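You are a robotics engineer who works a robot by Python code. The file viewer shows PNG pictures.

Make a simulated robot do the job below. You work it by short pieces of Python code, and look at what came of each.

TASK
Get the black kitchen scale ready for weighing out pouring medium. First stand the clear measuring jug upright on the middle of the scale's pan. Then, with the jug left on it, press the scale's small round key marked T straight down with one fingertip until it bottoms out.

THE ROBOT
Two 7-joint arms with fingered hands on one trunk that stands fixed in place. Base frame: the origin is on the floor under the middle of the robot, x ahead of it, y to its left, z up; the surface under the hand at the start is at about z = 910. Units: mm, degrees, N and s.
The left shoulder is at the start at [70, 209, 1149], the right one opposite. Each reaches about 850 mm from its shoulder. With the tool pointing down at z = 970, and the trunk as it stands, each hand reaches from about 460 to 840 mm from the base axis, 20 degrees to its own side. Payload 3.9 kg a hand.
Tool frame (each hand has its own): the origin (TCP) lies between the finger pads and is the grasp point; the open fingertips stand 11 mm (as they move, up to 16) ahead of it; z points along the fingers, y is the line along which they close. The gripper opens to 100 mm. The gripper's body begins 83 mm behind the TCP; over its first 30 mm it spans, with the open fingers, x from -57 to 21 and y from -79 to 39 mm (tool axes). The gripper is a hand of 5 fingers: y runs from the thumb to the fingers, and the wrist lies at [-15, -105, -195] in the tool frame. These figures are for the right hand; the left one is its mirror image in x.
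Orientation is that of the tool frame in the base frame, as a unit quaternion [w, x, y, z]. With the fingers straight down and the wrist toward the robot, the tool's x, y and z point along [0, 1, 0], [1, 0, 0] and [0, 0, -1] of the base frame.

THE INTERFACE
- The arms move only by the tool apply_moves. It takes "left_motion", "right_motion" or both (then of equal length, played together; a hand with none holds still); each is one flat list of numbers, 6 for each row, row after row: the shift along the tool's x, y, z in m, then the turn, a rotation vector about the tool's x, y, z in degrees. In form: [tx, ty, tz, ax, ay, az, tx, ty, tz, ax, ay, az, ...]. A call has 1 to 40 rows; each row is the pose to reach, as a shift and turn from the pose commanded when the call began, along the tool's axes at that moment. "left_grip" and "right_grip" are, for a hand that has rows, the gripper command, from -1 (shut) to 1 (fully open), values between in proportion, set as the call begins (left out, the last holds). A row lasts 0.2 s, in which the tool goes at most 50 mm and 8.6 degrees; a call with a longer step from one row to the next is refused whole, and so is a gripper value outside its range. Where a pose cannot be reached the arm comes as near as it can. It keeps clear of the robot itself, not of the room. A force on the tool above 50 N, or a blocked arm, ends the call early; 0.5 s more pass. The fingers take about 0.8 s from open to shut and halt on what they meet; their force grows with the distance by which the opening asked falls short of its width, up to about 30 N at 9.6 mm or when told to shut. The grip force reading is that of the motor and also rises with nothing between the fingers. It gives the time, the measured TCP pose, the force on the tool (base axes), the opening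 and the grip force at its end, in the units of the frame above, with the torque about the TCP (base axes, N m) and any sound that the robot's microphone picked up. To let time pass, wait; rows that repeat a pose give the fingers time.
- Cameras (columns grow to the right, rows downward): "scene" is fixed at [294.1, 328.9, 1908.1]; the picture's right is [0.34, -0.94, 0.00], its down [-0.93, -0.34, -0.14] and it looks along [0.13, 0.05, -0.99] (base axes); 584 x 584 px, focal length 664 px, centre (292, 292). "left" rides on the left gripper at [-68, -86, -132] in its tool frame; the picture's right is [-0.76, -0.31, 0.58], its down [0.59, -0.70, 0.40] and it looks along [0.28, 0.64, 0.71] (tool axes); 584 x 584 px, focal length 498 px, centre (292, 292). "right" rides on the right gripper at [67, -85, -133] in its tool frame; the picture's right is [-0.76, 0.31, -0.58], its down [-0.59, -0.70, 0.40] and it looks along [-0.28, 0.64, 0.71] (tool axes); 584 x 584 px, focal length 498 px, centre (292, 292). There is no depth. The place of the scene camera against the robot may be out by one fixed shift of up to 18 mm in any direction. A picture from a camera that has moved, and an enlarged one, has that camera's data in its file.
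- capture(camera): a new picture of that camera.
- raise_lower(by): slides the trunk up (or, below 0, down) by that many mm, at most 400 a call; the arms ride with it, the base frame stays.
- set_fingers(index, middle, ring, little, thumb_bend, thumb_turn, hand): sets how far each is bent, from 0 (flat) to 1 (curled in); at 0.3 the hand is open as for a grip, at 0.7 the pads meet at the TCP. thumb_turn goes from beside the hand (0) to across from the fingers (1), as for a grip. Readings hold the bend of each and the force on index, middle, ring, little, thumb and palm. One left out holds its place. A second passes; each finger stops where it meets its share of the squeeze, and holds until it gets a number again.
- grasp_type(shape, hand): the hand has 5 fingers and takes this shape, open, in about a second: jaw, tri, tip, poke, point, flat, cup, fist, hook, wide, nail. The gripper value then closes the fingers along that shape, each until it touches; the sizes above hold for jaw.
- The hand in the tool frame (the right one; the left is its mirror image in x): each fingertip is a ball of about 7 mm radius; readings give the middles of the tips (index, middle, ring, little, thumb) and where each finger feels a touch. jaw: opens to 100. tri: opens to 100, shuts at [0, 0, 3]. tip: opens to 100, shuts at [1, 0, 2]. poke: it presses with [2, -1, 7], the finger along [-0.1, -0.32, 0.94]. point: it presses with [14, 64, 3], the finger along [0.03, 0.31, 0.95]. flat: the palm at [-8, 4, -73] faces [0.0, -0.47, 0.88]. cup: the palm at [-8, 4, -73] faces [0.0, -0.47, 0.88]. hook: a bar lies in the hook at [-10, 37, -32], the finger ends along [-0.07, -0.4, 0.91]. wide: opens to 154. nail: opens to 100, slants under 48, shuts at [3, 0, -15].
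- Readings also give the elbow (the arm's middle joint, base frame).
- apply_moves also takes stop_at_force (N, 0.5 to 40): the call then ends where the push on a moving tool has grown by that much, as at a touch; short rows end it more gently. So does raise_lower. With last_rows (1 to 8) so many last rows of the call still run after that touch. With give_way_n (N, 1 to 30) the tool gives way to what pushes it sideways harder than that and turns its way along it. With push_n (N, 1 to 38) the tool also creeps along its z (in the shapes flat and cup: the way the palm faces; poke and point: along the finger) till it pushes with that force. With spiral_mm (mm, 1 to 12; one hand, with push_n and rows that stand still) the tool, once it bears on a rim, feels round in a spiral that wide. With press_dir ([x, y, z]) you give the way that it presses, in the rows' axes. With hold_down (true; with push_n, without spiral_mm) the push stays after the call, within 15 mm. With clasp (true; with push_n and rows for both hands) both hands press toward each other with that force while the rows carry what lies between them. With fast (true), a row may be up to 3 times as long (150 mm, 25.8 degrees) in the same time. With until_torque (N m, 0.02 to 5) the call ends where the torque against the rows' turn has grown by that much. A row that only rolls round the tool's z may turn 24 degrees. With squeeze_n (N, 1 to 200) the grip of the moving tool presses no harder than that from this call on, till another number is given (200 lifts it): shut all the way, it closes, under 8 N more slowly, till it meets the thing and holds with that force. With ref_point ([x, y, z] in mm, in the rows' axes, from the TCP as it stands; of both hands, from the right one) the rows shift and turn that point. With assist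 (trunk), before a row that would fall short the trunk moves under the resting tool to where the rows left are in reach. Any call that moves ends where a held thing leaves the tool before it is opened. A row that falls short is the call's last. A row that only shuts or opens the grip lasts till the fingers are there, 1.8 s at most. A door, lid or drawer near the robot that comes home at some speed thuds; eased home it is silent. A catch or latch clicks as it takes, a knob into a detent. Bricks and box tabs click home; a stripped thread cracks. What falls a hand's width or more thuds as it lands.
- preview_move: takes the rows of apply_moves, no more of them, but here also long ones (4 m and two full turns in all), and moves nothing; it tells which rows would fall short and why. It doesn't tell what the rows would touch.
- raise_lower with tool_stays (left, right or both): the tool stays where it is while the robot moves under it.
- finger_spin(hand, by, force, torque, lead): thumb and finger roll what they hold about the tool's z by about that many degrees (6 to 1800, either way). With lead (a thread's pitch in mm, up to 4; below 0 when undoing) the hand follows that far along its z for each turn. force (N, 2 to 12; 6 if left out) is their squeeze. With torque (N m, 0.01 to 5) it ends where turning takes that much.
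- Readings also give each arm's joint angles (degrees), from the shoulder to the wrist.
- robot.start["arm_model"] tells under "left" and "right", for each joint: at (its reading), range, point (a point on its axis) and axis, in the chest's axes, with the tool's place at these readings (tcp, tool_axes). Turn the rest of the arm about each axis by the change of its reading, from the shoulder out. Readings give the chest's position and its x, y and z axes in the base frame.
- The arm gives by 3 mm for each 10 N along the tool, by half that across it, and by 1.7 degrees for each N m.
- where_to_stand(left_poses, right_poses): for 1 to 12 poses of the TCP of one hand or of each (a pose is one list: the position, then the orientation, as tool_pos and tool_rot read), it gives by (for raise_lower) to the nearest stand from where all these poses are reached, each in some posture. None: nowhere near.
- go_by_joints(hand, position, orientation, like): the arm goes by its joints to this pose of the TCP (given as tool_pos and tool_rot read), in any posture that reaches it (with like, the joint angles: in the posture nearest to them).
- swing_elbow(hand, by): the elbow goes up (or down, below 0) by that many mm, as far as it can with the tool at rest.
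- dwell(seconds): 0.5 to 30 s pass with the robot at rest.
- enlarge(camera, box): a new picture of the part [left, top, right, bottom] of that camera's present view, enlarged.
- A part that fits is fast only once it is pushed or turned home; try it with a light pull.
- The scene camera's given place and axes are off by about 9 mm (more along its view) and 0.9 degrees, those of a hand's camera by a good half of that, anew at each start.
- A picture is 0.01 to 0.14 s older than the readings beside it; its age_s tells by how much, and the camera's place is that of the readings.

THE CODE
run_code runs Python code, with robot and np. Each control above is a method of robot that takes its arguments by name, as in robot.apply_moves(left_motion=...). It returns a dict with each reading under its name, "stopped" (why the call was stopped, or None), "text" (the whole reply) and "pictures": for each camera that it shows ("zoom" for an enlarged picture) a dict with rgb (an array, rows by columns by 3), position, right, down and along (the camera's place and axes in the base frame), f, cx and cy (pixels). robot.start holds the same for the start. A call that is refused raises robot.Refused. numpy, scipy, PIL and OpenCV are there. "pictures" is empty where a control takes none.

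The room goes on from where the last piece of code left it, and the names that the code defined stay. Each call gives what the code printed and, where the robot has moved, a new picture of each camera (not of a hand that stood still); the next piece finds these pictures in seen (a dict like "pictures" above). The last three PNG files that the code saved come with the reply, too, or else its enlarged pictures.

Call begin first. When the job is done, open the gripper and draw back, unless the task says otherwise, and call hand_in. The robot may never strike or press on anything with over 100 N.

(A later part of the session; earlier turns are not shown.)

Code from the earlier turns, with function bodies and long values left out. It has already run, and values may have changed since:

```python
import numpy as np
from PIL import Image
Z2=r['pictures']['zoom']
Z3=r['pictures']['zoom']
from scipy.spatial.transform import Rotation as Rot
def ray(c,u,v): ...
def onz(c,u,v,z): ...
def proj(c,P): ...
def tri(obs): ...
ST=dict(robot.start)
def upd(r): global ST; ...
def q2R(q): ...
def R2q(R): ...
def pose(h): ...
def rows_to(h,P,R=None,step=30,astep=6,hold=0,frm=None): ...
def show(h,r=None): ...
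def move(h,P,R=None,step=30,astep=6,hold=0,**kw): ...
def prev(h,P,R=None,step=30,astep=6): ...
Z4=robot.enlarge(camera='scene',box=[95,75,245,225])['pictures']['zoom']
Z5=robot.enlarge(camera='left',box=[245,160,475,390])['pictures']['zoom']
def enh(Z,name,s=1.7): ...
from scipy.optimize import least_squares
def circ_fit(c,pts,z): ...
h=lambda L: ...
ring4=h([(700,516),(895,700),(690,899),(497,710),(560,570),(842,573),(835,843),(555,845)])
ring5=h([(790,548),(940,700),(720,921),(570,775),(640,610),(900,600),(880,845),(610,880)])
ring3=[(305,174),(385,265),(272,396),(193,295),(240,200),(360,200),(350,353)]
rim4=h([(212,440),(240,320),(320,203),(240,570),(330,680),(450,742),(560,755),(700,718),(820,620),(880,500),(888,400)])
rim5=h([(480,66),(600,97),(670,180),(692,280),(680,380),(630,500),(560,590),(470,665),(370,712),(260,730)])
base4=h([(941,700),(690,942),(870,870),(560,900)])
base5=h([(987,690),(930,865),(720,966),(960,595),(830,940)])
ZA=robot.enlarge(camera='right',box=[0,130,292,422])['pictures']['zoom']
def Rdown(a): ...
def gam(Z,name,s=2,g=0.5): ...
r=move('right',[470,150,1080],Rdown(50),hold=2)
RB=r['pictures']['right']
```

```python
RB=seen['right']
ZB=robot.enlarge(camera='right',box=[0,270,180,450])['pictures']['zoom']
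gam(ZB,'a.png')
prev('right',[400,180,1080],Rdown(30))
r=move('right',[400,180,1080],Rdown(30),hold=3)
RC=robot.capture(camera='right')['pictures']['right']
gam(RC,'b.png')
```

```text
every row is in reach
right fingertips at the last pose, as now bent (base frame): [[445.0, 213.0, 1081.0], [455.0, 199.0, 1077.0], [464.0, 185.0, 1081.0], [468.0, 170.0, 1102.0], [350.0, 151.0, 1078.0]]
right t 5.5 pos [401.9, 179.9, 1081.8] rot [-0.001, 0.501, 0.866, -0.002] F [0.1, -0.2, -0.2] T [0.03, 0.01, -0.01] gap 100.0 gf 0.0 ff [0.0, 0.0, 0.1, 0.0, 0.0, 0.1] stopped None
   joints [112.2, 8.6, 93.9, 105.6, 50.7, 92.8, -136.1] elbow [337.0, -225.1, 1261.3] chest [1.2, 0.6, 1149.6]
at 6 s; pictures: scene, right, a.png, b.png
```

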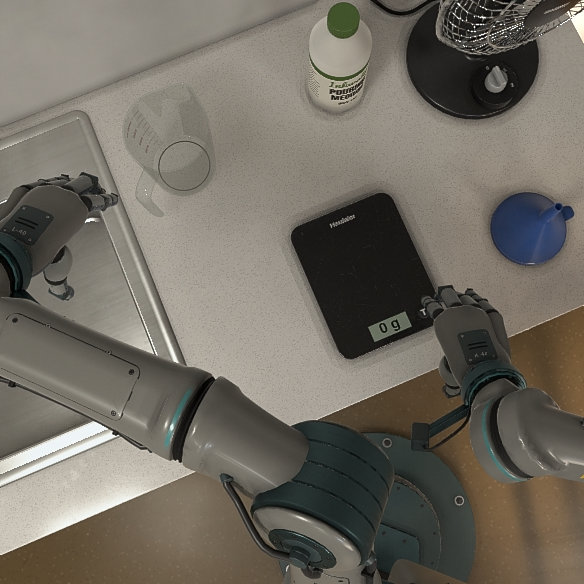

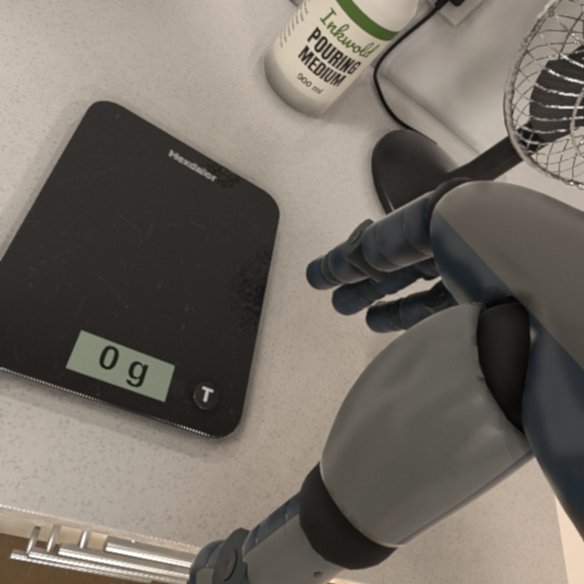

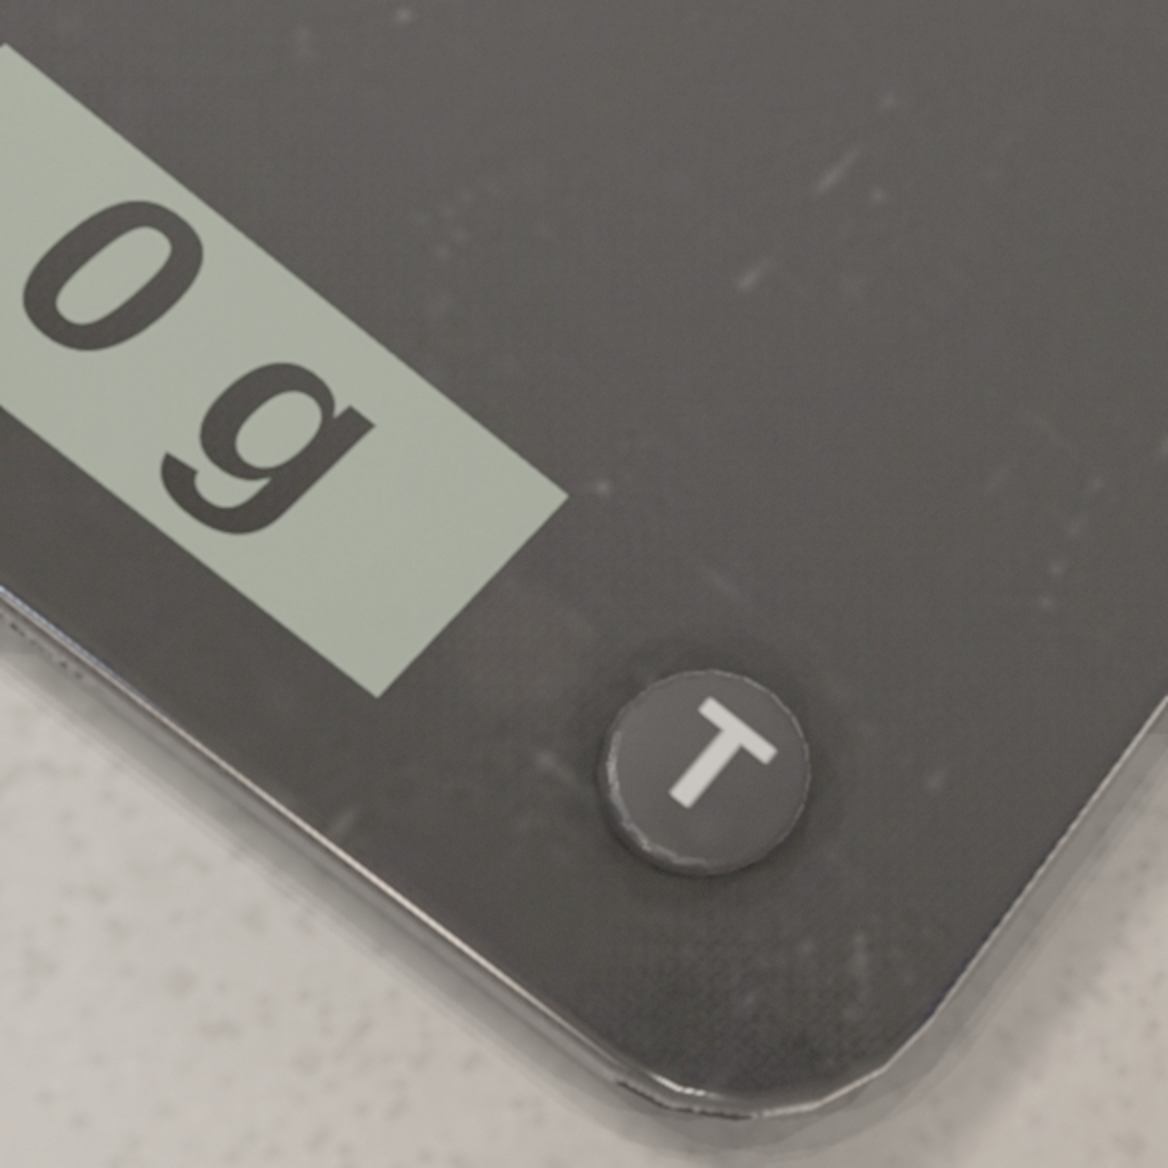

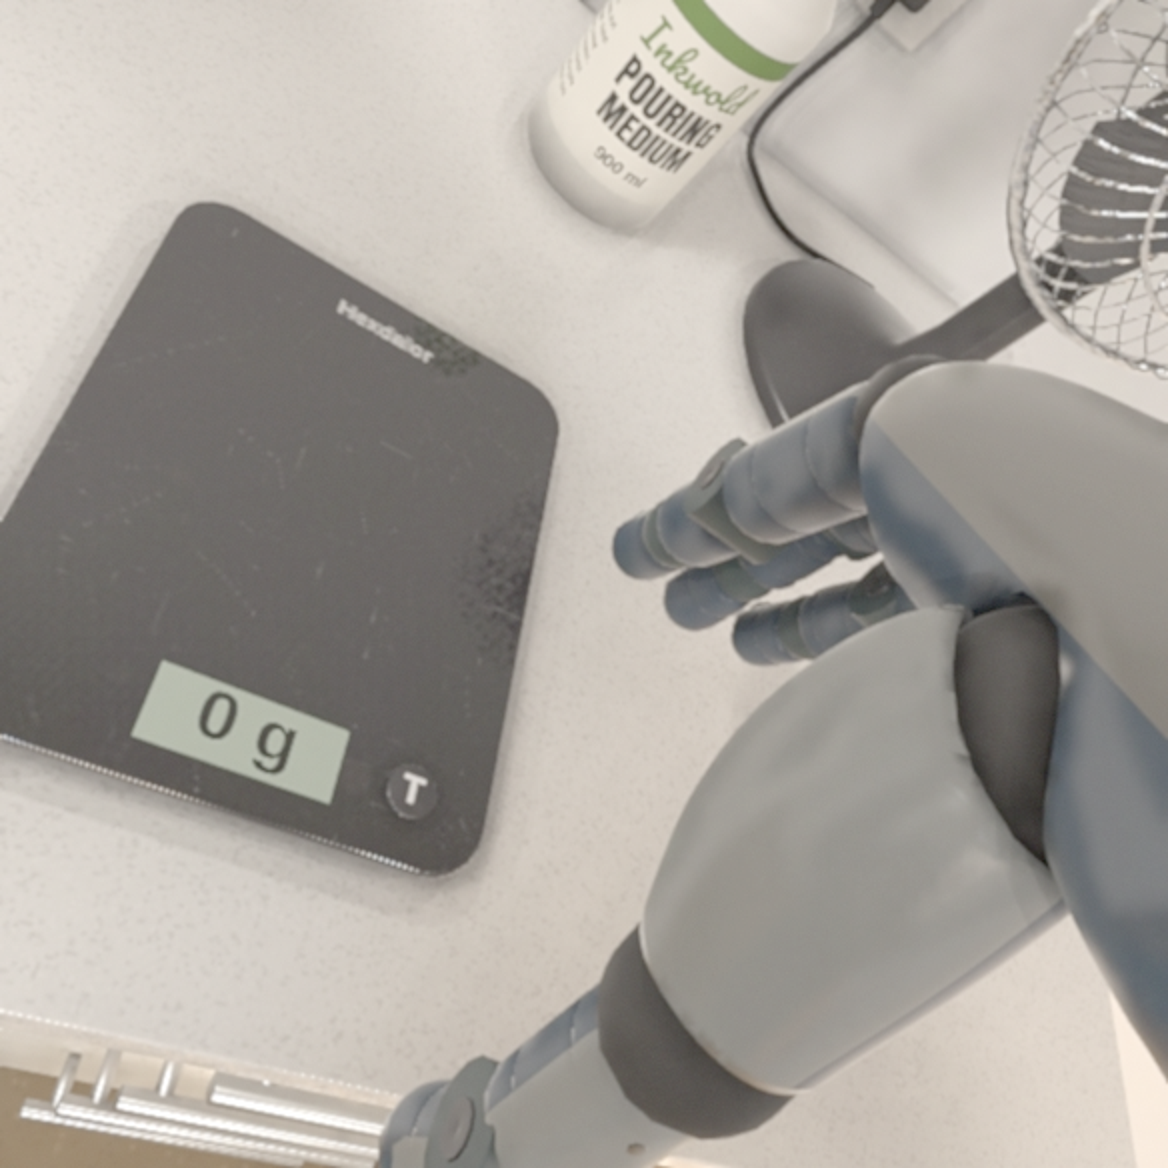

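```python
ZC=robot.enlarge(camera='right',box=[55,290,235,470])['pictures']['zoom']
gam(ZC,'a.png')
import cv2
def disp_corners(Z):
    a=Z['rgb'].astype(int); m=((a[...,1]-a[...,2]>10)&(a[...,1]-a[...,0]>2)&(a[...,1]>70)).astype(np.uint8)
    m=cv2.morphologyEx(m,cv2.MORPH_OPEN,np.ones((3,3)))
    cs,_=cv2.findContours(m,cv2.RETR_EXTERNAL,cv2.CHAIN_APPROX_NONE); c=max(cs,key=cv2.contourArea)
    return cv2.approxPolyDP(c,4,True)[:,0]
for Z in (ZA,ZB,ZC,Z2): print(disp_corners(Z).tolist())
print('key',tri([(ZA,403/2,994/2),(ZB,710/2,768/2),(RC,412/2,792/2)]))
print('dTR',tri([(ZA,315/2,891/2),(ZB,569/2,495/2),(RC,350/2,730/2)]))
print('dBR',tri([(ZA,256/2,996/2),(ZB,377/2,698/2),(RC,331/2,804/2)]))
print('dTL',tri([(ZA,21/2,748/2),(ZB,5/2,43/2),(RC,163/2,659/2)]))
print('H',tri([(ZA,443/2,240/2),(RB,179,158),(RC,344/2,309/2)]))
```

```text
[[8, 378], [0, 391], [1, 438], [128, 495], [154, 445], [18, 378]]
[[0, 24], [0, 202], [189, 347], [281, 246]]
[[85, 133], [37, 252], [355, 359], [385, 245]]
[[405, 396], [296, 439], [313, 482], [421, 438]]
key (array([461.5, 187.7, 927.5]), [np.float64(0.9296232087486912), np.float64(1.2851498115686857), np.float64(1.1930459860075402)])
dTR (array([453.3, 214.3, 926.1]), [np.float64(1.1272856157451698), np.float64(1.125976459973546), np.float64(0.7076960280040845)])
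dBR (array([434.9, 197. , 928. ]), [np.float64(1.0548551315494274), np.float64(1.2478505124970907), np.float64(0.9138086360932133)])
dTL (array([411.7, 258.1, 926.3]), [np.float64(1.1246560887308206), np.float64(1.0838661069518858), np.float64(0.8687481214783994)])
H (array([537.8, 360.9, 927.8]), [np.float64(1.0043396295632592), np.float64(2.0210437327576525), np.float64(1.419775582426362)])
at 6 s; pictures: a.png
```

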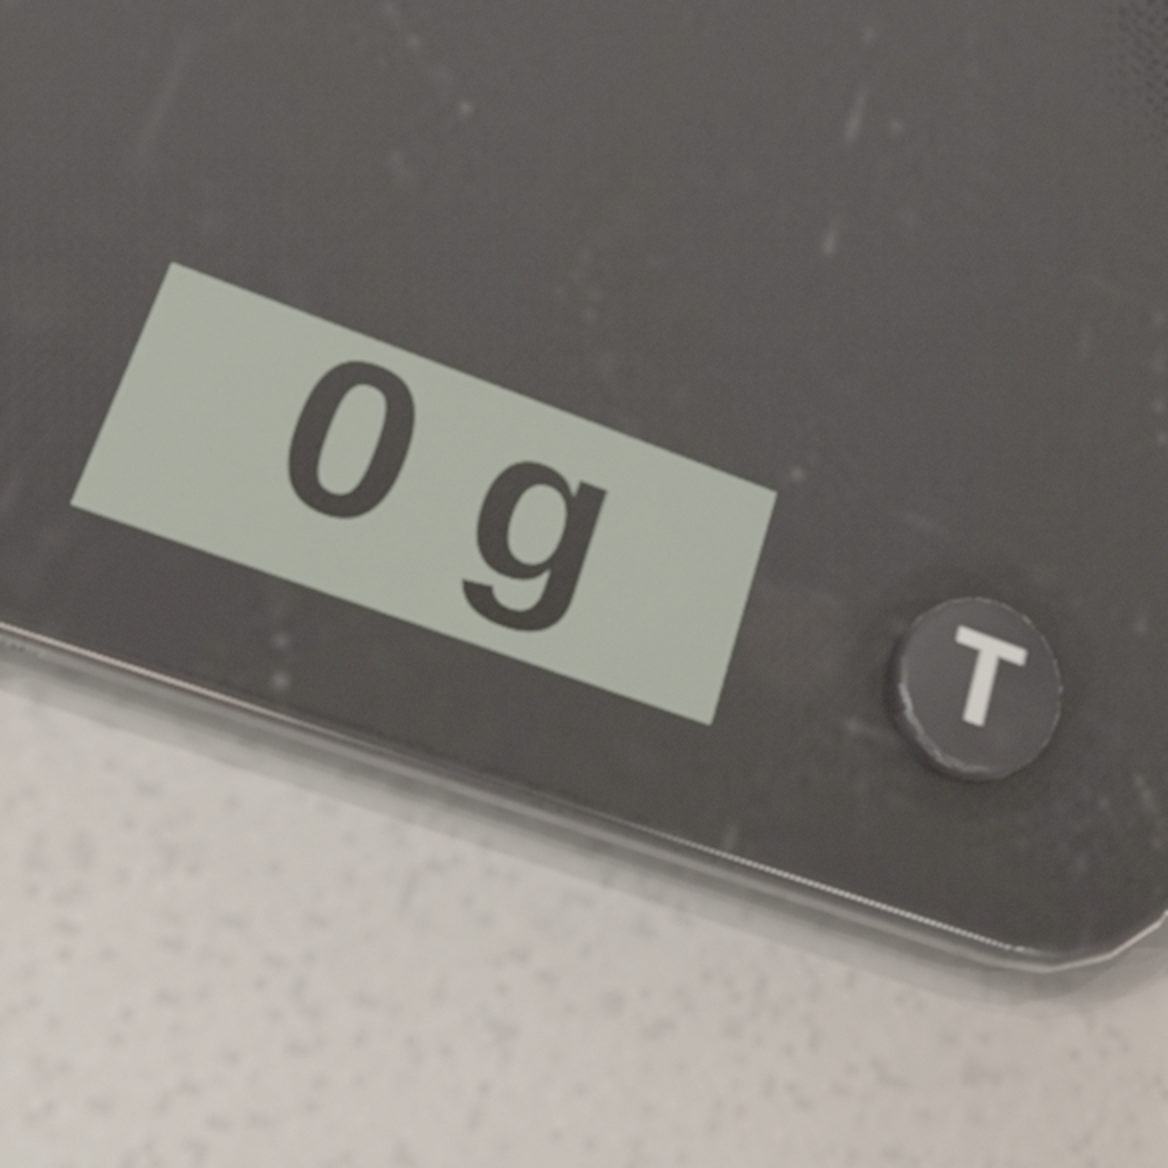

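```python
def line(c,a,b,z=927): 
    p=onz(c,a[0]/2,a[1]/2,z)[:2];q=onz(c,b[0]/2,b[1]/2,z)[:2];return p,q
def inter(l,m):
    t=np.linalg.solve(np.column_stack([l[1]-l[0],m[0]-m[1]]),m[0]-l[0]);return l[0]+t[0]*(l[1]-l[0])
far=line(RC,(250,215),(530,378));rt=line(RC,(557,450),(484,830));near=line(RC,(0,737),(400,868));lf=line(RC,(0,520),(175,220))
C=[inter(far,lf),inter(far,rt),inter(near,rt),inter(near,lf)];print(C,np.mean(C,0))
far=line(Z2,(170,275),(630,82));rt=line(Z2,(745,135),(1035,765));near=line(Z2,(520,1068),(1000,858));lf=line(Z2,(130,370),(415,1025))
C2=[inter(far,lf),inter(far,rt),inter(near,rt),inter(near,lf)];print(C2,np.mean(C2,0), onz(Z2,922/2,792/2,929))
prev('right',[400,-20,1170],Rdown(30))
r=move('right',[400,120,1170],Rdown(30))
r=move('right',[420,-40,1170],Rdown(30))
r=upd(robot.grasp_type(shape='wide',hand='left')); print(r['left_fingertips'],r['left_finger_gap'],r['left_bend'])
for g in (0.75,0.55,0.45,0.35,1):
    r=upd(robot.apply_moves(left_motion=[0]*6*3,left_grip=g)); print(g,r['left_fingertips'],r['left_finger_gap'],r['left_bend'])
```

```text
[array([504.9, 420.6]), array([622.1, 300.4]), array([462., 150.]), array([346.5, 272.6])] [483.9 285.9]
[array([513.3, 416.3]), array([628. , 293.7]), array([468.8, 146.1]), array([353.9, 268.1])] [491. 281.] [465.4 182.6 929. ]
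every row is in reach
right fingertips at the last pose, as now bent (base frame): [[444.0, 13.0, 1169.0], [454.0, -1.0, 1165.0], [463.0, -15.0, 1169.0], [467.0, -30.0, 1190.0], [349.0, -49.0, 1166.0]]
right t 6.9 pos [398.6, 119.1, 1168.7] rot [-0.001, 0.501, 0.866, 0.0] F [0.5, 0.7, 0.1] T [-0.01, -0.05, 0.04] gap 100.0 gf 0.0 ff [0.1, 0.1, 0.1, 0.1, 0.0, 0.1] stopped None
   joints [119.2, 19.3, 101.1, 107.6, 59.5, 99.6, -147.5] elbow [312.5, -274.8, 1289.3] chest [-0.4, 1.1, 1147.9]
right t 8.7 pos [420.6, -38.7, 1169.4] rot [-0.001, 0.499, 0.867, 0.001] F [-0.3, -0.7, -0.2] T [-0.01, 0.0, -0.01] gap 100.0 gf 0.0 ff [0.0, 0.0, 0.0, 0.0, 0.0, 0.0] stopped None
   joints [116.1, 49.9, 103.3, 121.8, 65.6, 99.0, -163.6] elbow [255.9, -412.5, 1247.1] chest [-0.1, 1.8, 1149.8]
[[-6.7, 82.8, -18.8], [11.2, 82.9, -14.2], [28.1, 81.7, -17.3], [46.5, 74.1, -40.9], [0.0, -85.0, -12.8]] 152.8 [0.11, 0.14, 0.12, 0.0, 0.0, 1.0]
0.75 [[-5.3, 72.4, -12.0], [10.8, 73.7, -8.6], [28.2, 74.4, -11.5], [44.8, 68.6, -33.6], [0.4, -75.5, -7.0]] 135.4 [0.19, 0.2, 0.18, 0.07, 0.0, 1.0]
0.55 [[-5.4, 65.2, -6.4], [12.1, 66.8, -2.4], [26.5, 66.8, -5.7], [43.2, 63.0, -27.0], [0.1, -66.6, -2.1]] 120.4 [0.25, 0.25, 0.24, 0.17, 0.0, 1.0]
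0.45 [[-7.3, 62.3, -2.8], [11.6, 62.5, 1.2], [27.0, 63.9, -3.2], [43.2, 59.6, -24.3], [-0.3, -64.6, 0.0]] 109.5 [0.26, 0.27, 0.26, 0.24, 0.06, 0.99]
0.35 [[-5.4, 58.4, -1.0], [11.6, 58.9, 3.4], [27.2, 59.5, -0.7], [42.9, 56.3, -21.8], [0.0, -60.3, 1.3]] 103.5 [0.29, 0.29, 0.29, 0.27, 0.2, 0.98]
1 [[-5.1, 82.2, -19.8], [10.9, 83.3, -17.6], [27.0, 84.0, -19.9], [46.8, 76.3, -42.9], [0.3, -85.0, -13.8]] 153.2 [0.1, 0.13, 0.1, 0.0, 0.0, 1.0]
at 16 s; pictures: scene, right, left
```

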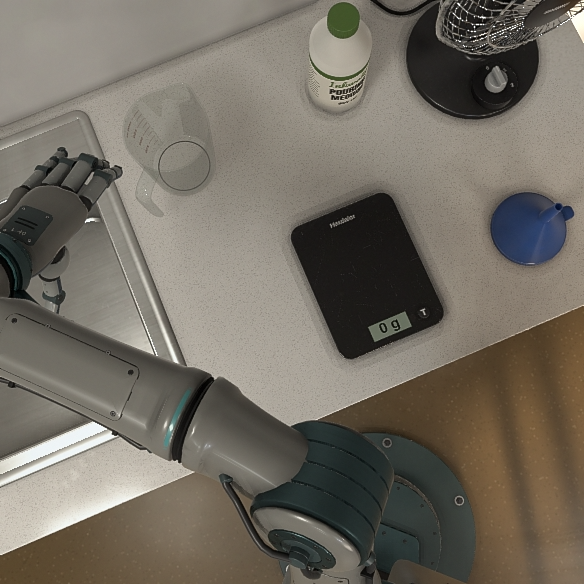

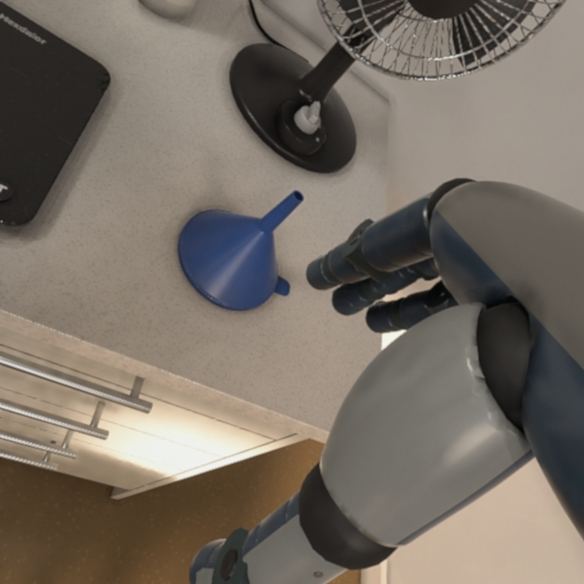

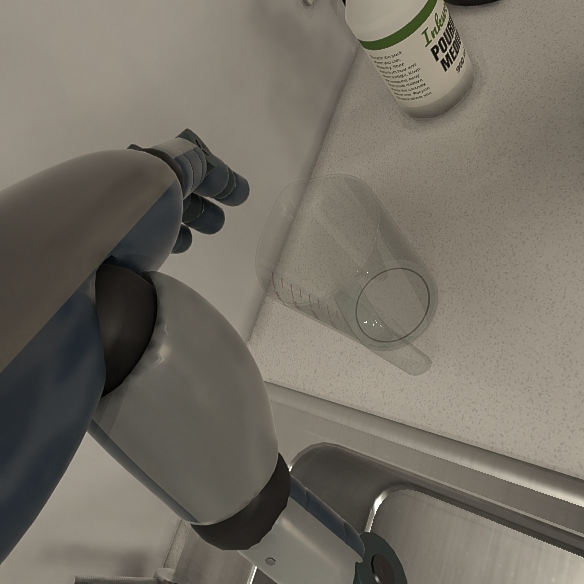

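```python
r=upd(robot.apply_moves(left_motion=[0]*6*3,left_grip=0.5)); print(r['left_fingertips'],r['left_finger_gap'],r['left_bend'])
Lp=robot.capture(camera='left')['pictures']['left']
Zp=robot.enlarge(camera='left',box=[130,120,330,320])['pictures']['zoom']
p,R=pose('left')
from PIL import ImageDraw
def overlay(Z,name,segs=(),pts=(),s=2,g=0.5):
    a=(Z['rgb']/255.)**g*255
    im=Image.fromarray(a.astype(np.uint8)); im=im.resize((int(im.width*s),int(im.height*s)),Image.BICUBIC); d=ImageDraw.Draw(im)
    for pl,col in segs:
        d.line([tuple(proj(Z,q)*s) for q in pl],fill=col,width=1)
    for q,col,t in pts:
        u,v=proj(Z,q)*s; d.ellipse([u-3,v-3,u+3,v+3],outline=col); d.text((u+4,v),t,fill=col)
    im.save(name)
segs=[([p+R@[-6,y,z] for z in (-70,10)],'yellow') for y in (40,50,60,70)]+[([p+R@[-6,y,z] for y in (40,70)],'cyan') for z in range(-70,11,10)]
overlay(Zp,'a.png',segs,[(p+R@np.array(t),'red',str(i)) for i,t in enumerate(r['left_fingertips'])])
# handle: back-project the scene outline on the vertical plane through jug axis & handle
for z in (940,950,960,970,980):
    print(z,'end scene',onz(Z4,515/2,1085/2,z)-[13,-2,0],'L1',onz(Z5,905/2,1050/2,z))
for z in (1010,1020,1030,1040,1050):
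    print(z,'root',onz(Z4,388/2,715/2,z)-[13,-2,0],onz(Z4,497/2,775/2,z)-[13,-2,0],'L1',onz(Z5,465/2,690/2,z),onz(Z5,580/2,618/2,z))
    print(z,'knee',onz(Z4,320/2,950/2,z)-[13,-2,0],onz(Z4,437/2,975/2,z)-[13,-2,0],'L1',onz(Z5,600/2,925/2,z),onz(Z5,745/2,855/2,z))
```

```text
[[-5.9, 62.8, -4.1], [11.1, 64.6, -0.2], [26.5, 65.5, -5.0], [42.3, 60.2, -26.3], [0.0, -66.1, -1.2]] 114.9 [0.26, 0.26, 0.25, 0.21, 0.01, 1.0]
940 end scene [457.  603.1 940. ] L1 [457.3 605.9 940. ]
950 end scene [455.2 600.3 950. ] L1 [452.4 604.  950. ]
960 end scene [453.4 597.4 960. ] L1 [447.4 602.1 960. ]
970 end scene [451.6 594.6 970. ] L1 [442.5 600.2 970. ]
980 end scene [449.8 591.8 980. ] L1 [437.6 598.3 980. ]
1010 root [ 500.5  630.1 1010. ] [ 496.7  607.5 1010. ] L1 [ 519.3  625.  1010. ] [ 516.9  602.3 1010. ]
1010 knee [ 455.6  625.4 1010. ] [ 458.4  604.  1010. ] L1 [ 467.2  623.  1010. ] [ 462.7  598.3 1010. ]
1020 root [ 498.   626.8 1020. ] [ 494.3  604.4 1020. ] L1 [ 511.3  622.1 1020. ] [ 509.   600.1 1020. ]
1020 knee [ 453.7  622.1 1020. ] [ 456.5  600.9 1020. ] L1 [ 460.9  620.2 1020. ] [ 456.5  596.3 1020. ]
1030 root [ 495.6  623.4 1030. ] [ 491.9  601.3 1030. ] L1 [ 503.4  619.2 1030. ] [ 501.2  597.9 1030. ]
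1030 knee [ 451.7  618.8 1030. ] [ 454.5  597.9 1030. ] L1 [ 454.6  617.3 1030. ] [ 450.3  594.2 1030. ]
1040 root [ 493.1  620.1 1040. ] [ 489.5  598.2 1040. ] L1 [ 495.4  616.3 1040. ] [ 493.3  595.7 1040. ]
1040 knee [ 449.8  615.6 1040. ] [ 452.5  594.8 1040. ] L1 [ 448.2  614.5 1040. ] [ 444.2  592.1 1040. ]
1050 root [ 490.7  616.8 1050. ] [ 487.1  595.1 1050. ] L1 [ 487.5  613.4 1050. ] [ 485.4  593.5 1050. ]
1050 knee [ 447.8  612.3 1050. ] [ 450.5  591.8 1050. ] L1 [ 441.9  611.7 1050. ] [ 438.   590.1 1050. ]
at 18 s; pictures: scene, left, a.png
```

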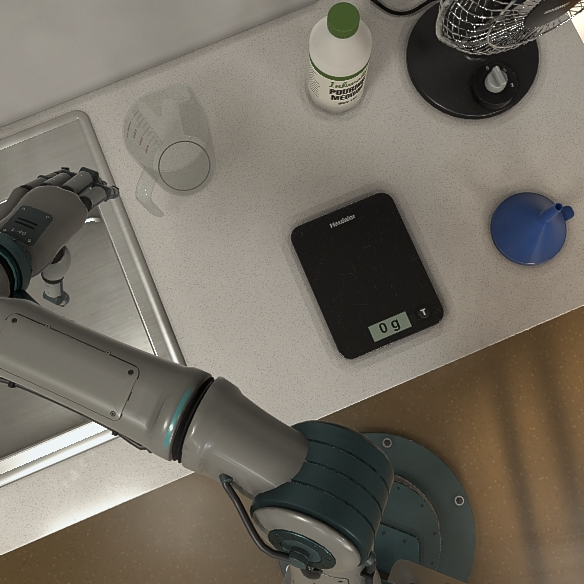

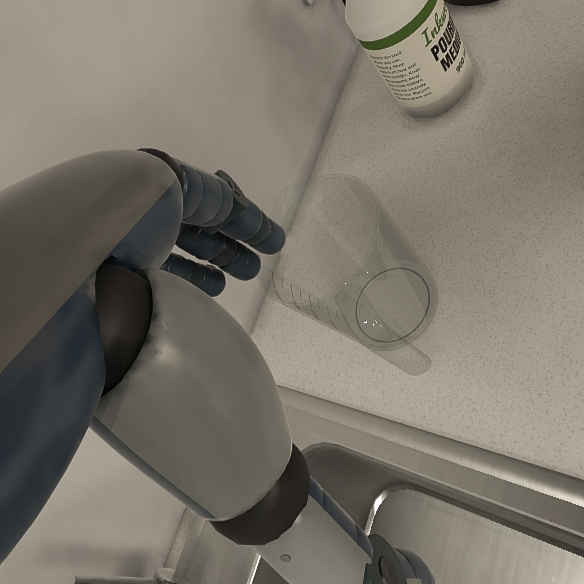

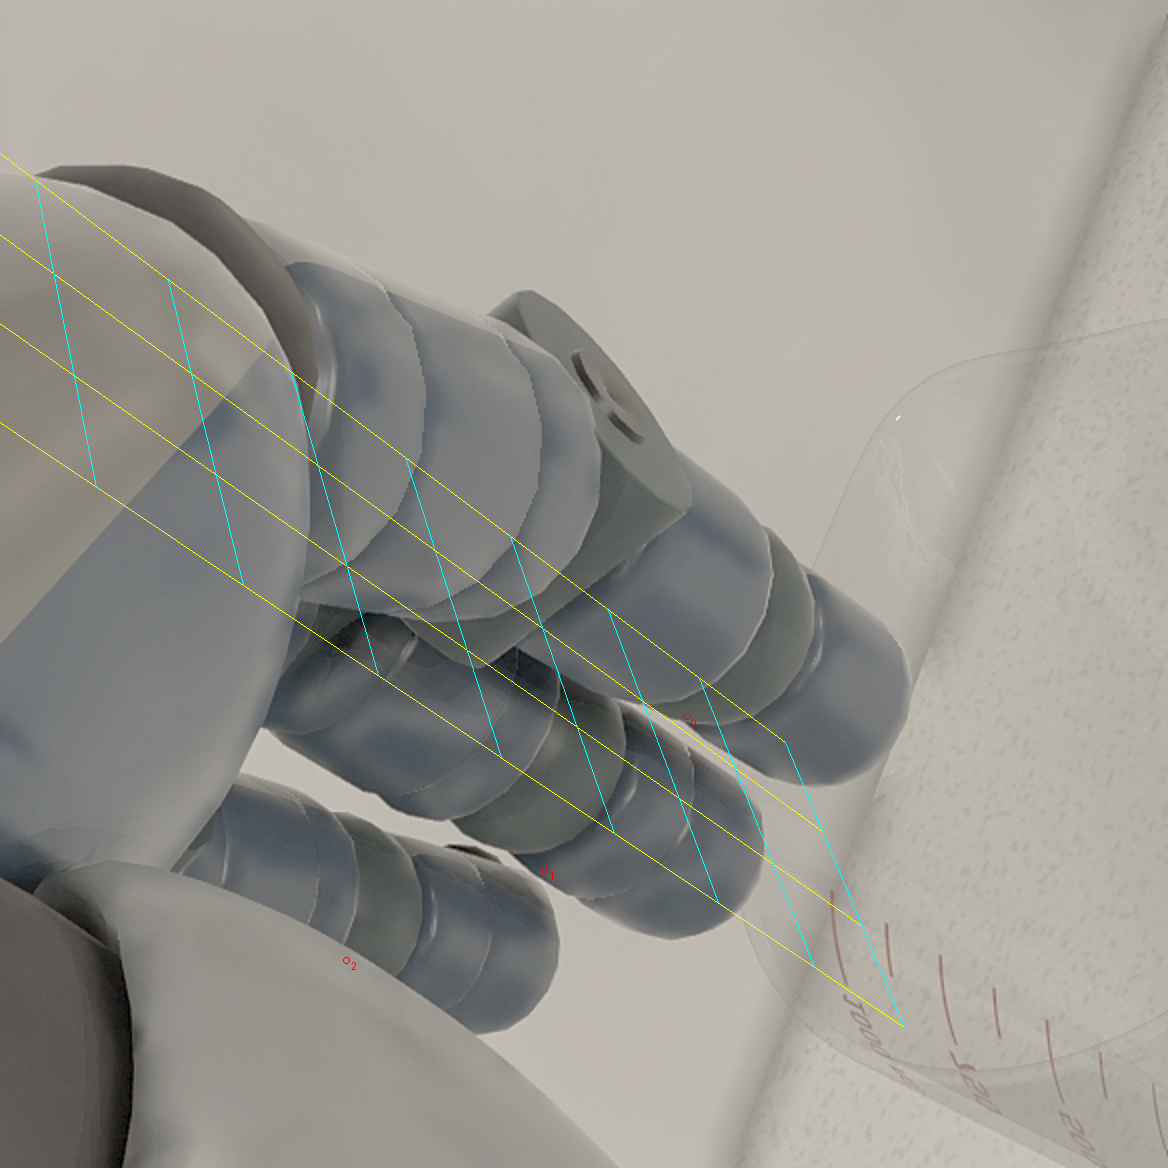

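```python
POSES={}
POSES['Lp']=pose('left')
for a in (50,75,90):
    for P in ([547,605,1130],[547,605,1035],[485,285,1060]):
        print(a,P,robot.preview_move(left_motion=rows_to('left',P,Rdown(a)))['text'].split('\n')[0])
```

```text
50 [547, 605, 1130] every row is in reach
50 [547, 605, 1035] every row is in reach
50 [485, 285, 1060] left hand would fall short: row 10, 11, 12, 13 (row 10: the arm would meet the robot's body; short by 25.0 mm and 3.0 degrees; another posture of the arm reaches the last pose; with assist the robot looks for a place from which the rows are in reach)
75 [547, 605, 1130] every row is in reach
75 [547, 605, 1035] every row is in reach
75 [485, 285, 1060] left hand would fall short: row 9, 10, 11, 12, 13 (row 9: joint 2, 3 at its end (1 is at the shoulder); short by 19.0 mm and 4.0 degrees; another posture of the arm reaches the last pose; with assist the robot looks for a place from which the rows are in reach)
90 [547, 605, 1130] every row is in reach
90 [547, 605, 1035] every row is in reach
90 [485, 285, 1060] left hand would fall short: row 10, 11, 12, 13, 14, 15, 16 (row 10: the arm would meet the robot's body; short by 10.0 mm and 2.0 degrees; another posture of the arm reaches the last pose; with assist the robot looks for a place from which the rows are in reach)
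at 18 s; pictures: scene
```

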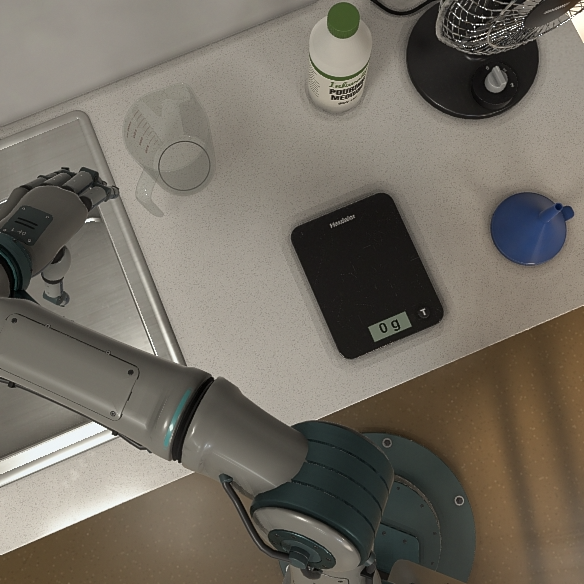

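```python
VIEWS=[]
def snap(h,tag,scene=True):
    r=upd(robot.capture(camera=h)); c=r['pictures'][h]
    v=dict(tag=tag,h=h,cam=c,pose=pose(h),tips=np.array(ST[h+'_fingertips']))
    if scene: v['scene']=robot.capture(camera='scene')['pictures']['scene']
    VIEWS.append(v); return v
v=snap('left','A')
r=move('left',[420,520,1170],Rdown(40),hold=3); v=snap('left','B'); gam(v['cam'],'a.png',1,0.7)
r=move('left',[500,520,1150],Rdown(75),hold=3); v=snap('left','C')
```

```text
left t 20.5 pos [420.5, 519.8, 1170.0] rot [0.001, 0.423, 0.906, -0.001] F [-0.1, 0.0, -0.2] T [0.02, 0.0, -0.03] gap 114.8 gf 0.2 ff [0.0, 0.0, 0.1, 0.0, 0.1, 0.0] stopped None
   joints [122.7, -20.9, -96.5, 106.3, -122.0, 87.9, 102.4] elbow [303.9, 131.7, 1302.1] chest [1.8, -0.1, 1149.0]
left t 22.5 pos [498.5, 521.7, 1149.5] rot [0.0, 0.129, 0.992, 0.004] F [-0.5, 0.0, 0.5] T [0.0, 0.05, 0.02] gap 114.8 gf 0.0 ff [0.0, 0.0, 0.0, 0.0, 0.0, 0.0] stopped None
   joints [95.6, -18.8, -115.0, 90.6, -125.3, 94.9, 152.1] elbow [351.5, 142.4, 1190.3] chest [1.9, 0.3, 1149.2]
at 23 s; pictures: scene, left, a.png
```

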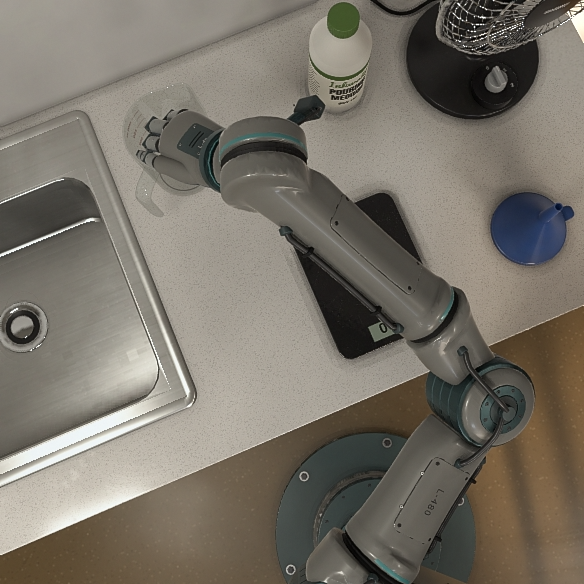

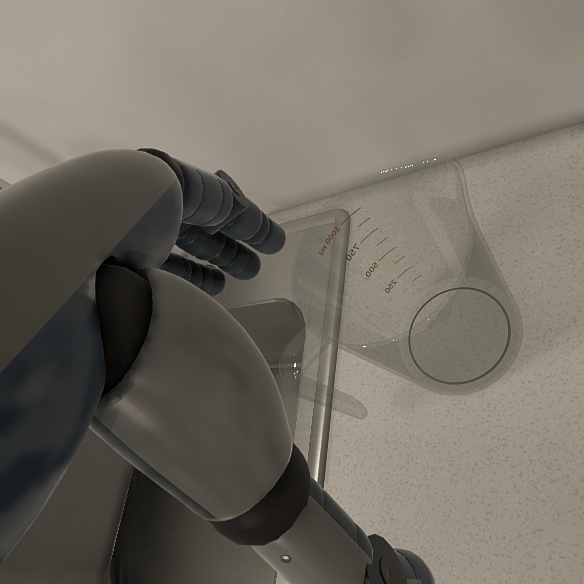

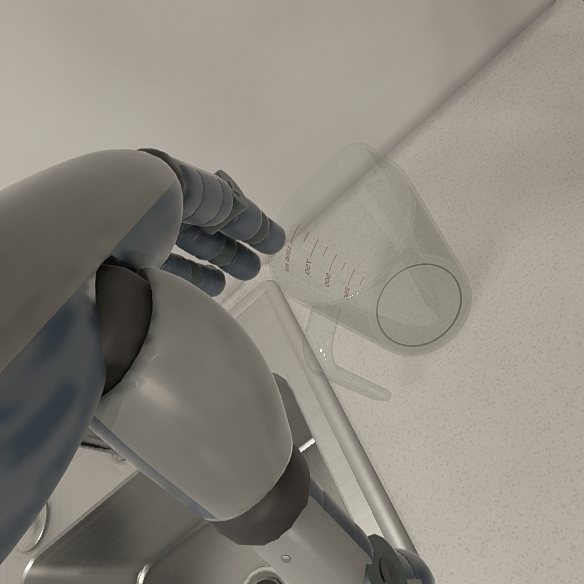

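```python
ZD=robot.enlarge(camera='left',box=[265,145,535,415])['pictures']['zoom']; gam(ZD,'b.png',2,0.8)
from scipy.ndimage import map_coordinates,gaussian_filter
def ring_pts(c,guess):
    g=gaussian_filter(c['rgb'].astype(float).mean(2),0.6)
    (cu,cv),(a,b),ang=guess; out=[]
    for t in np.radians(np.arange(0,360,10)):
        ca,sa=np.cos(np.radians(ang)),np.sin(np.radians(ang))
        e=np.array([a*np.cos(t)*ca-b*np.sin(t)*sa,a*np.cos(t)*sa+b*np.sin(t)*ca]); n=e/np.linalg.norm(e)
        s=np.arange(-5,5,0.1); P=np.array([cu,cv])+e+s[:,None]*n
        val=map_coordinates(g,[P[:,1]-.5,P[:,0]-.5],order=3); i=val.argmin()
        if 0<i<len(s)-1 and np.median(val)-val[i]>10: out.append(P[i])
    return np.array(out)
def ell(pts):
    (c,ax,an)=cv2.fitEllipse(np.array(pts,np.float32)); return c,(ax[0]/2,ax[1]/2),an
G={'A':[(400,268),(429,298),(386,342),(357,313),(375,279),(420,326)],
   'B':[(430,264),(461,296),(410,346),(377,316),(395,278),(447,330)],
   'C':[(464,288),(510,333),(457,383),(409,338),(425,302),(495,367)]}
RING=[]
for v in VIEWS:
    pts=ring_pts(v['cam'],ell(G[v['tag']])); pts=ring_pts(v['cam'],ell(pts)); RING.append((v['cam'],v['pose'],pts))
    print(v['tag'],len(pts),circ_fit(v['cam'],pts,912))
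p0=(np.array(robot.start['left_tool_pos']),q2R(robot.start['left_tool_rot']))
RING.append((Z3,p0,np.array(ring3)))
def corr(c,ps,x):
    p,R=ps; dR=R@Rot.from_rotvec(x[3:6],degrees=True).as_matrix()@R.T
    o=dict(c); o['position']=c['position']+R@x[:3]
    for k in('right','down','along'): o[k]=dR@c[k]
    return o
TIPS=[(Zp,POSES['Lp'],[-5.9,62.8,-4.1],(806/2,682/2)),(Zp,POSES['Lp'],[11.1,64.6,-0.2],(668/2,843/2)),(Zp,POSES['Lp'],[26.5,65.5,-5.0],(468/2,945/2))]
def res(x):
    o=[]
    for c,ps,pts in RING:
        cc=corr(c,ps,x); P=np.array([onz(cc,u,v,x[8])[:2] for u,v in pts]); o+=list((np.linalg.norm(P-x[6:8],axis=1)-x[9])/1.0/np.sqrt(len(pts)/6))
    for c,ps,t,uv in TIPS:
        o+=list((proj(corr(c,ps,x),ps[0]+ps[1]@t)-uv)/12)
    o+=list(x[:3]/4)+list(x[3:6]/0.5)+[(x[8]-912)/3]
    return np.array(o)
s=least_squares(res,[0]*6+[547,605,912,40]); XL=s.x[:6]; print(np.round(s.x,2).tolist(),s.cost); print(s.fun[-13:])
```

```text
A 36 (array([545.2, 607.8,  39.7]), np.float64(0.32486858870852586))
B 36 (array([555.3, 607.9,  39.7]), np.float64(0.13824401111079965))
C 36 (array([559.3, 614.5,  39.6]), np.float64(0.20361568196577196))
[4.74, -2.97, -7.13, 0.09, 0.81, 0.12, 550.0, 619.29, 908.01, 40.93] 9.49220267919477
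[ 0.2  0.1  0.  -0.2  0.3 -0.7  1.2 -0.7 -1.8  0.2  1.6  0.2 -1.3]
at 23 s; pictures: b.png
```

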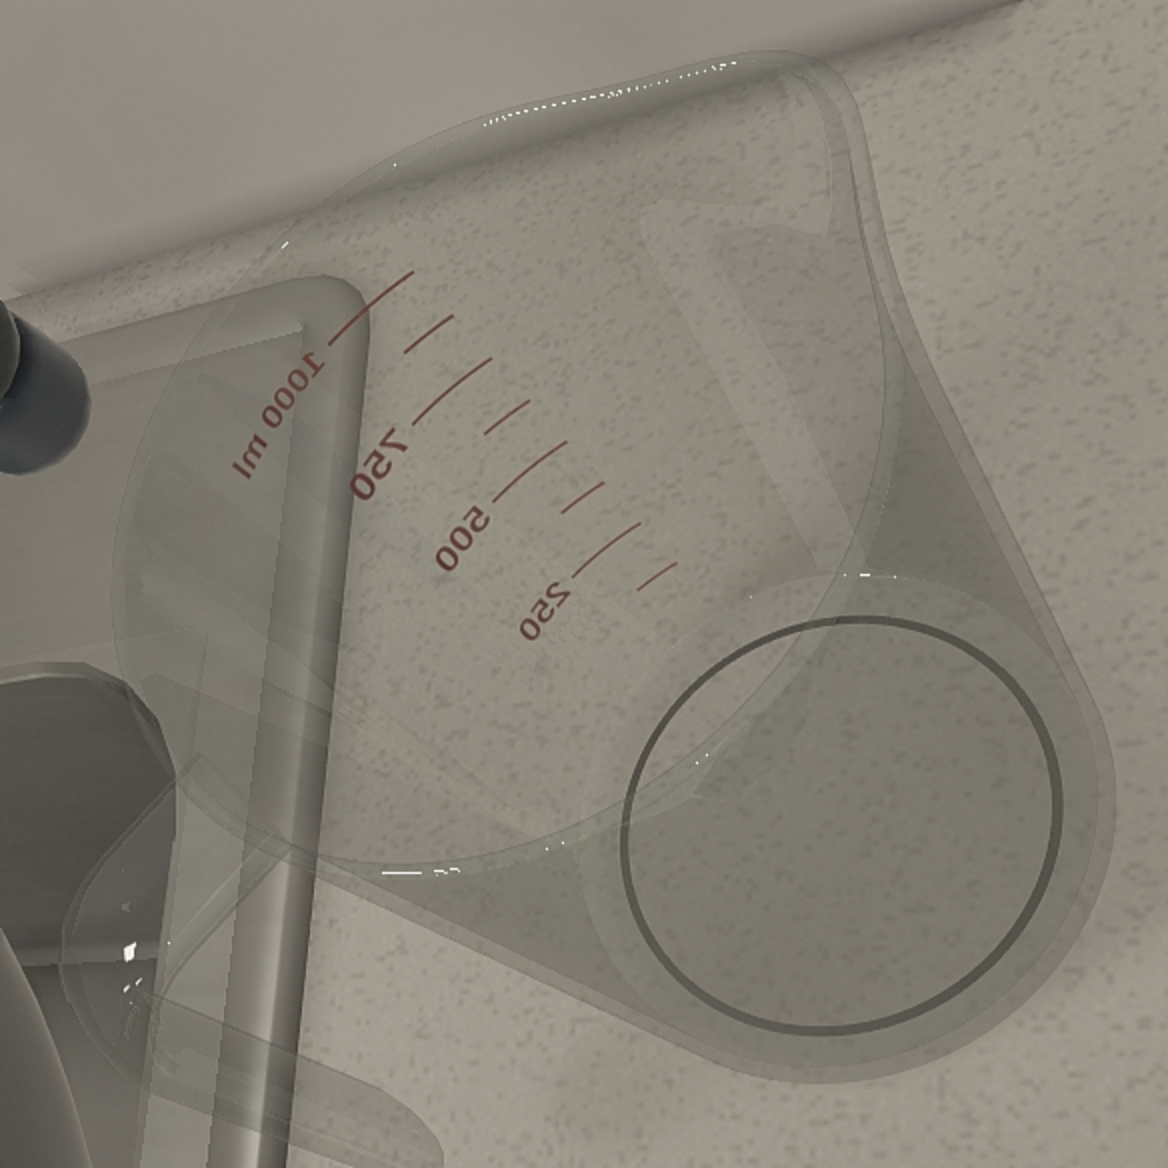

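```python
vC=VIEWS[-1]; ps=vC['pose']
ZDc=corr(ZD,ps,XL); Z5c=corr(Z5,POSES['Lp'],XL)
rimD=h([(112,580),(130,690),(180,790),(270,852),(400,875),(560,850),(700,770),(800,660),(880,520),(150,420),(215,310),(290,225)])
for z in (1040,1045,1050,1055,1060):
    print(z,circ_fit(ZDc,rimD,z),circ_fit(Z5c,rim5,z))
print('1000 mark',tri([(ZDc,330/2,345/2),(Z5c,158/2,649/2)]))
print('spout',tri([(ZDc,820/2,60/2),(Z5c,210/2,140/2)]))
print('root',tri([(ZDc,200/2,755/2),(Z5c,465/2,690/2)]),tri([(ZDc,275/2,832/2),(Z5c,580/2,618/2)]))
cc=corr(vC['cam'],ps,XL); p,R=ps
def onx(c,u,v,x=0):
    o,d=ray(c,u,v); o=R.T@(o-p); d=R.T@d; return o+d*(x-o[0])/d[0]
for uv in [(125,330),(200,400),(262,495),(320,545),(375,570),(400,580)]: print(uv,onx(cc,*uv))
print(proj(cc,p+R@[0,-66,-1]))
for uv in [(190,195),(222,205),(245,222),(268,237)]: print(uv,onx(cc,*uv,-6))
```

```text
1040 (array([552.3, 631.6,  65. ]), np.float64(0.6137415949343108)) (array([564.6, 619.2,  62.8]), np.float64(0.5472534406174319))
1045 (array([552. , 627.3,  63.6]), np.float64(0.6012879990701165)) (array([559.5, 617.9,  61.8]), np.float64(0.5380630171149576))
1050 (array([551.7, 623. ,  62.3]), np.float64(0.5888344036235367)) (array([554.4, 616.5,  60.7]), np.float64(0.5288725933650227))
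1055 (array([551.4, 618.7,  61. ]), np.float64(0.5763808078460926)) (array([549.3, 615.1,  59.6]), np.float64(0.5196821697466589))
1060 (array([551.1, 614.4,  59.7]), np.float64(0.5639272124796975)) (array([544.2, 613.7,  58.6]), np.float64(0.5104917460778822))
1000 mark (array([ 554. ,  676.2, 1032.7]), [np.float64(0.45108461095534513), np.float64(0.45108461095528196)])
spout (array([ 623. ,  617.9, 1054.8]), [np.float64(0.09588017668905592), np.float64(0.09588017668944195)])
root (array([ 493.8,  625.8, 1047.1]), [np.float64(1.0104203563707876), np.float64(1.0104203563709968)]) (array([ 493.6,  606.3, 1045.2]), [np.float64(1.9327962948607749), np.float64(1.9327962948608475)])
(125, 330) [  0.  -13.7 -79.1]
(200, 400) [  0.  -26.4 -59.9]
(262, 495) [  0.  -47.4 -46.6]
(320, 545) [  0.  -57.6 -29.9]
(375, 570) [  0.  -63.2  -7.9]
(400, 580) [  0.  -65.9   4.1]
[391.8 581.1]
(190, 195) [ -6.   58.4 -47.9]
(222, 205) [ -6.   69.8 -27.9]
(245, 222) [ -6.   69.9 -14. ]
(268, 237) [-6.  72.2  2.3]
at 23 s; pictures: none, as the robot has not moved
```

```python
J=np.array([550.,617.,1056.]); Rg=Rdown(74)
Pg=J-Rg@[4,3,0]; print(Pg)
r=move('left',[Pg[0],Pg[1],1140],Rg,left_grip=1)
r=move('left',[Pg[0],Pg[1],1075],Rg,step=15,hold=3,stop_at_force=4)
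v=snap('left','D')
cc=corr(v['cam'],v['pose'],XL)
def circle(c,r,z): return [np.array([c[0]+r*np.cos(t),c[1]+r*np.sin(t),z]) for t in np.linspace(0,2*np.pi,73)]
p,R=v['pose']
overlay(cc,'a.png',[(circle(J,60,1056),'yellow'),(circle(J,40.5,910),'cyan')],[(p+R@t,'red',str(i)) for i,t in enumerate(v['tips'])],g=0.7)
print(v['tips'])
```

```text
[ 553.  613. 1056.]
left t 24.4 pos [554.0, 612.7, 1139.9] rot [0.002, 0.141, 0.99, -0.003] F [1.5, 0.8, -0.3] T [0.02, -0.01, -0.02] gap 153.7 gf 0.1 ff [0.0, 0.0, 0.0, 0.0, 0.0, 0.0] stopped None
   joints [96.6, 3.7, -116.0, 60.9, -117.2, 94.8, 160.2] elbow [351.8, 255.7, 1194.1] chest [0.1, -0.4, 1148.5]
left t 28.4 pos [553.3, 612.2, 1075.9] rot [0.0, 0.14, 0.99, 0.001] F [-1.2, -0.3, 0.2] T [-0.01, 0.0, 0.02] gap 153.7 gf 0.0 ff [0.0, 0.0, 0.0, 0.1, 0.1, 0.0] stopped None
   joints [89.1, -0.2, -112.7, 69.1, -110.8, 88.0, 160.9] elbow [357.9, 234.8, 1157.0] chest [0.1, -0.2, 1148.5]
[[ -6.4  81.6 -19.5]
 [ 10.5  84.5 -16.3]
 [ 27.3  84.  -20.4]
 [ 47.4  76.2 -41.4]
 [  0.4 -84.4 -13.8]]
at 28 s; pictures: scene, left, a.png
```

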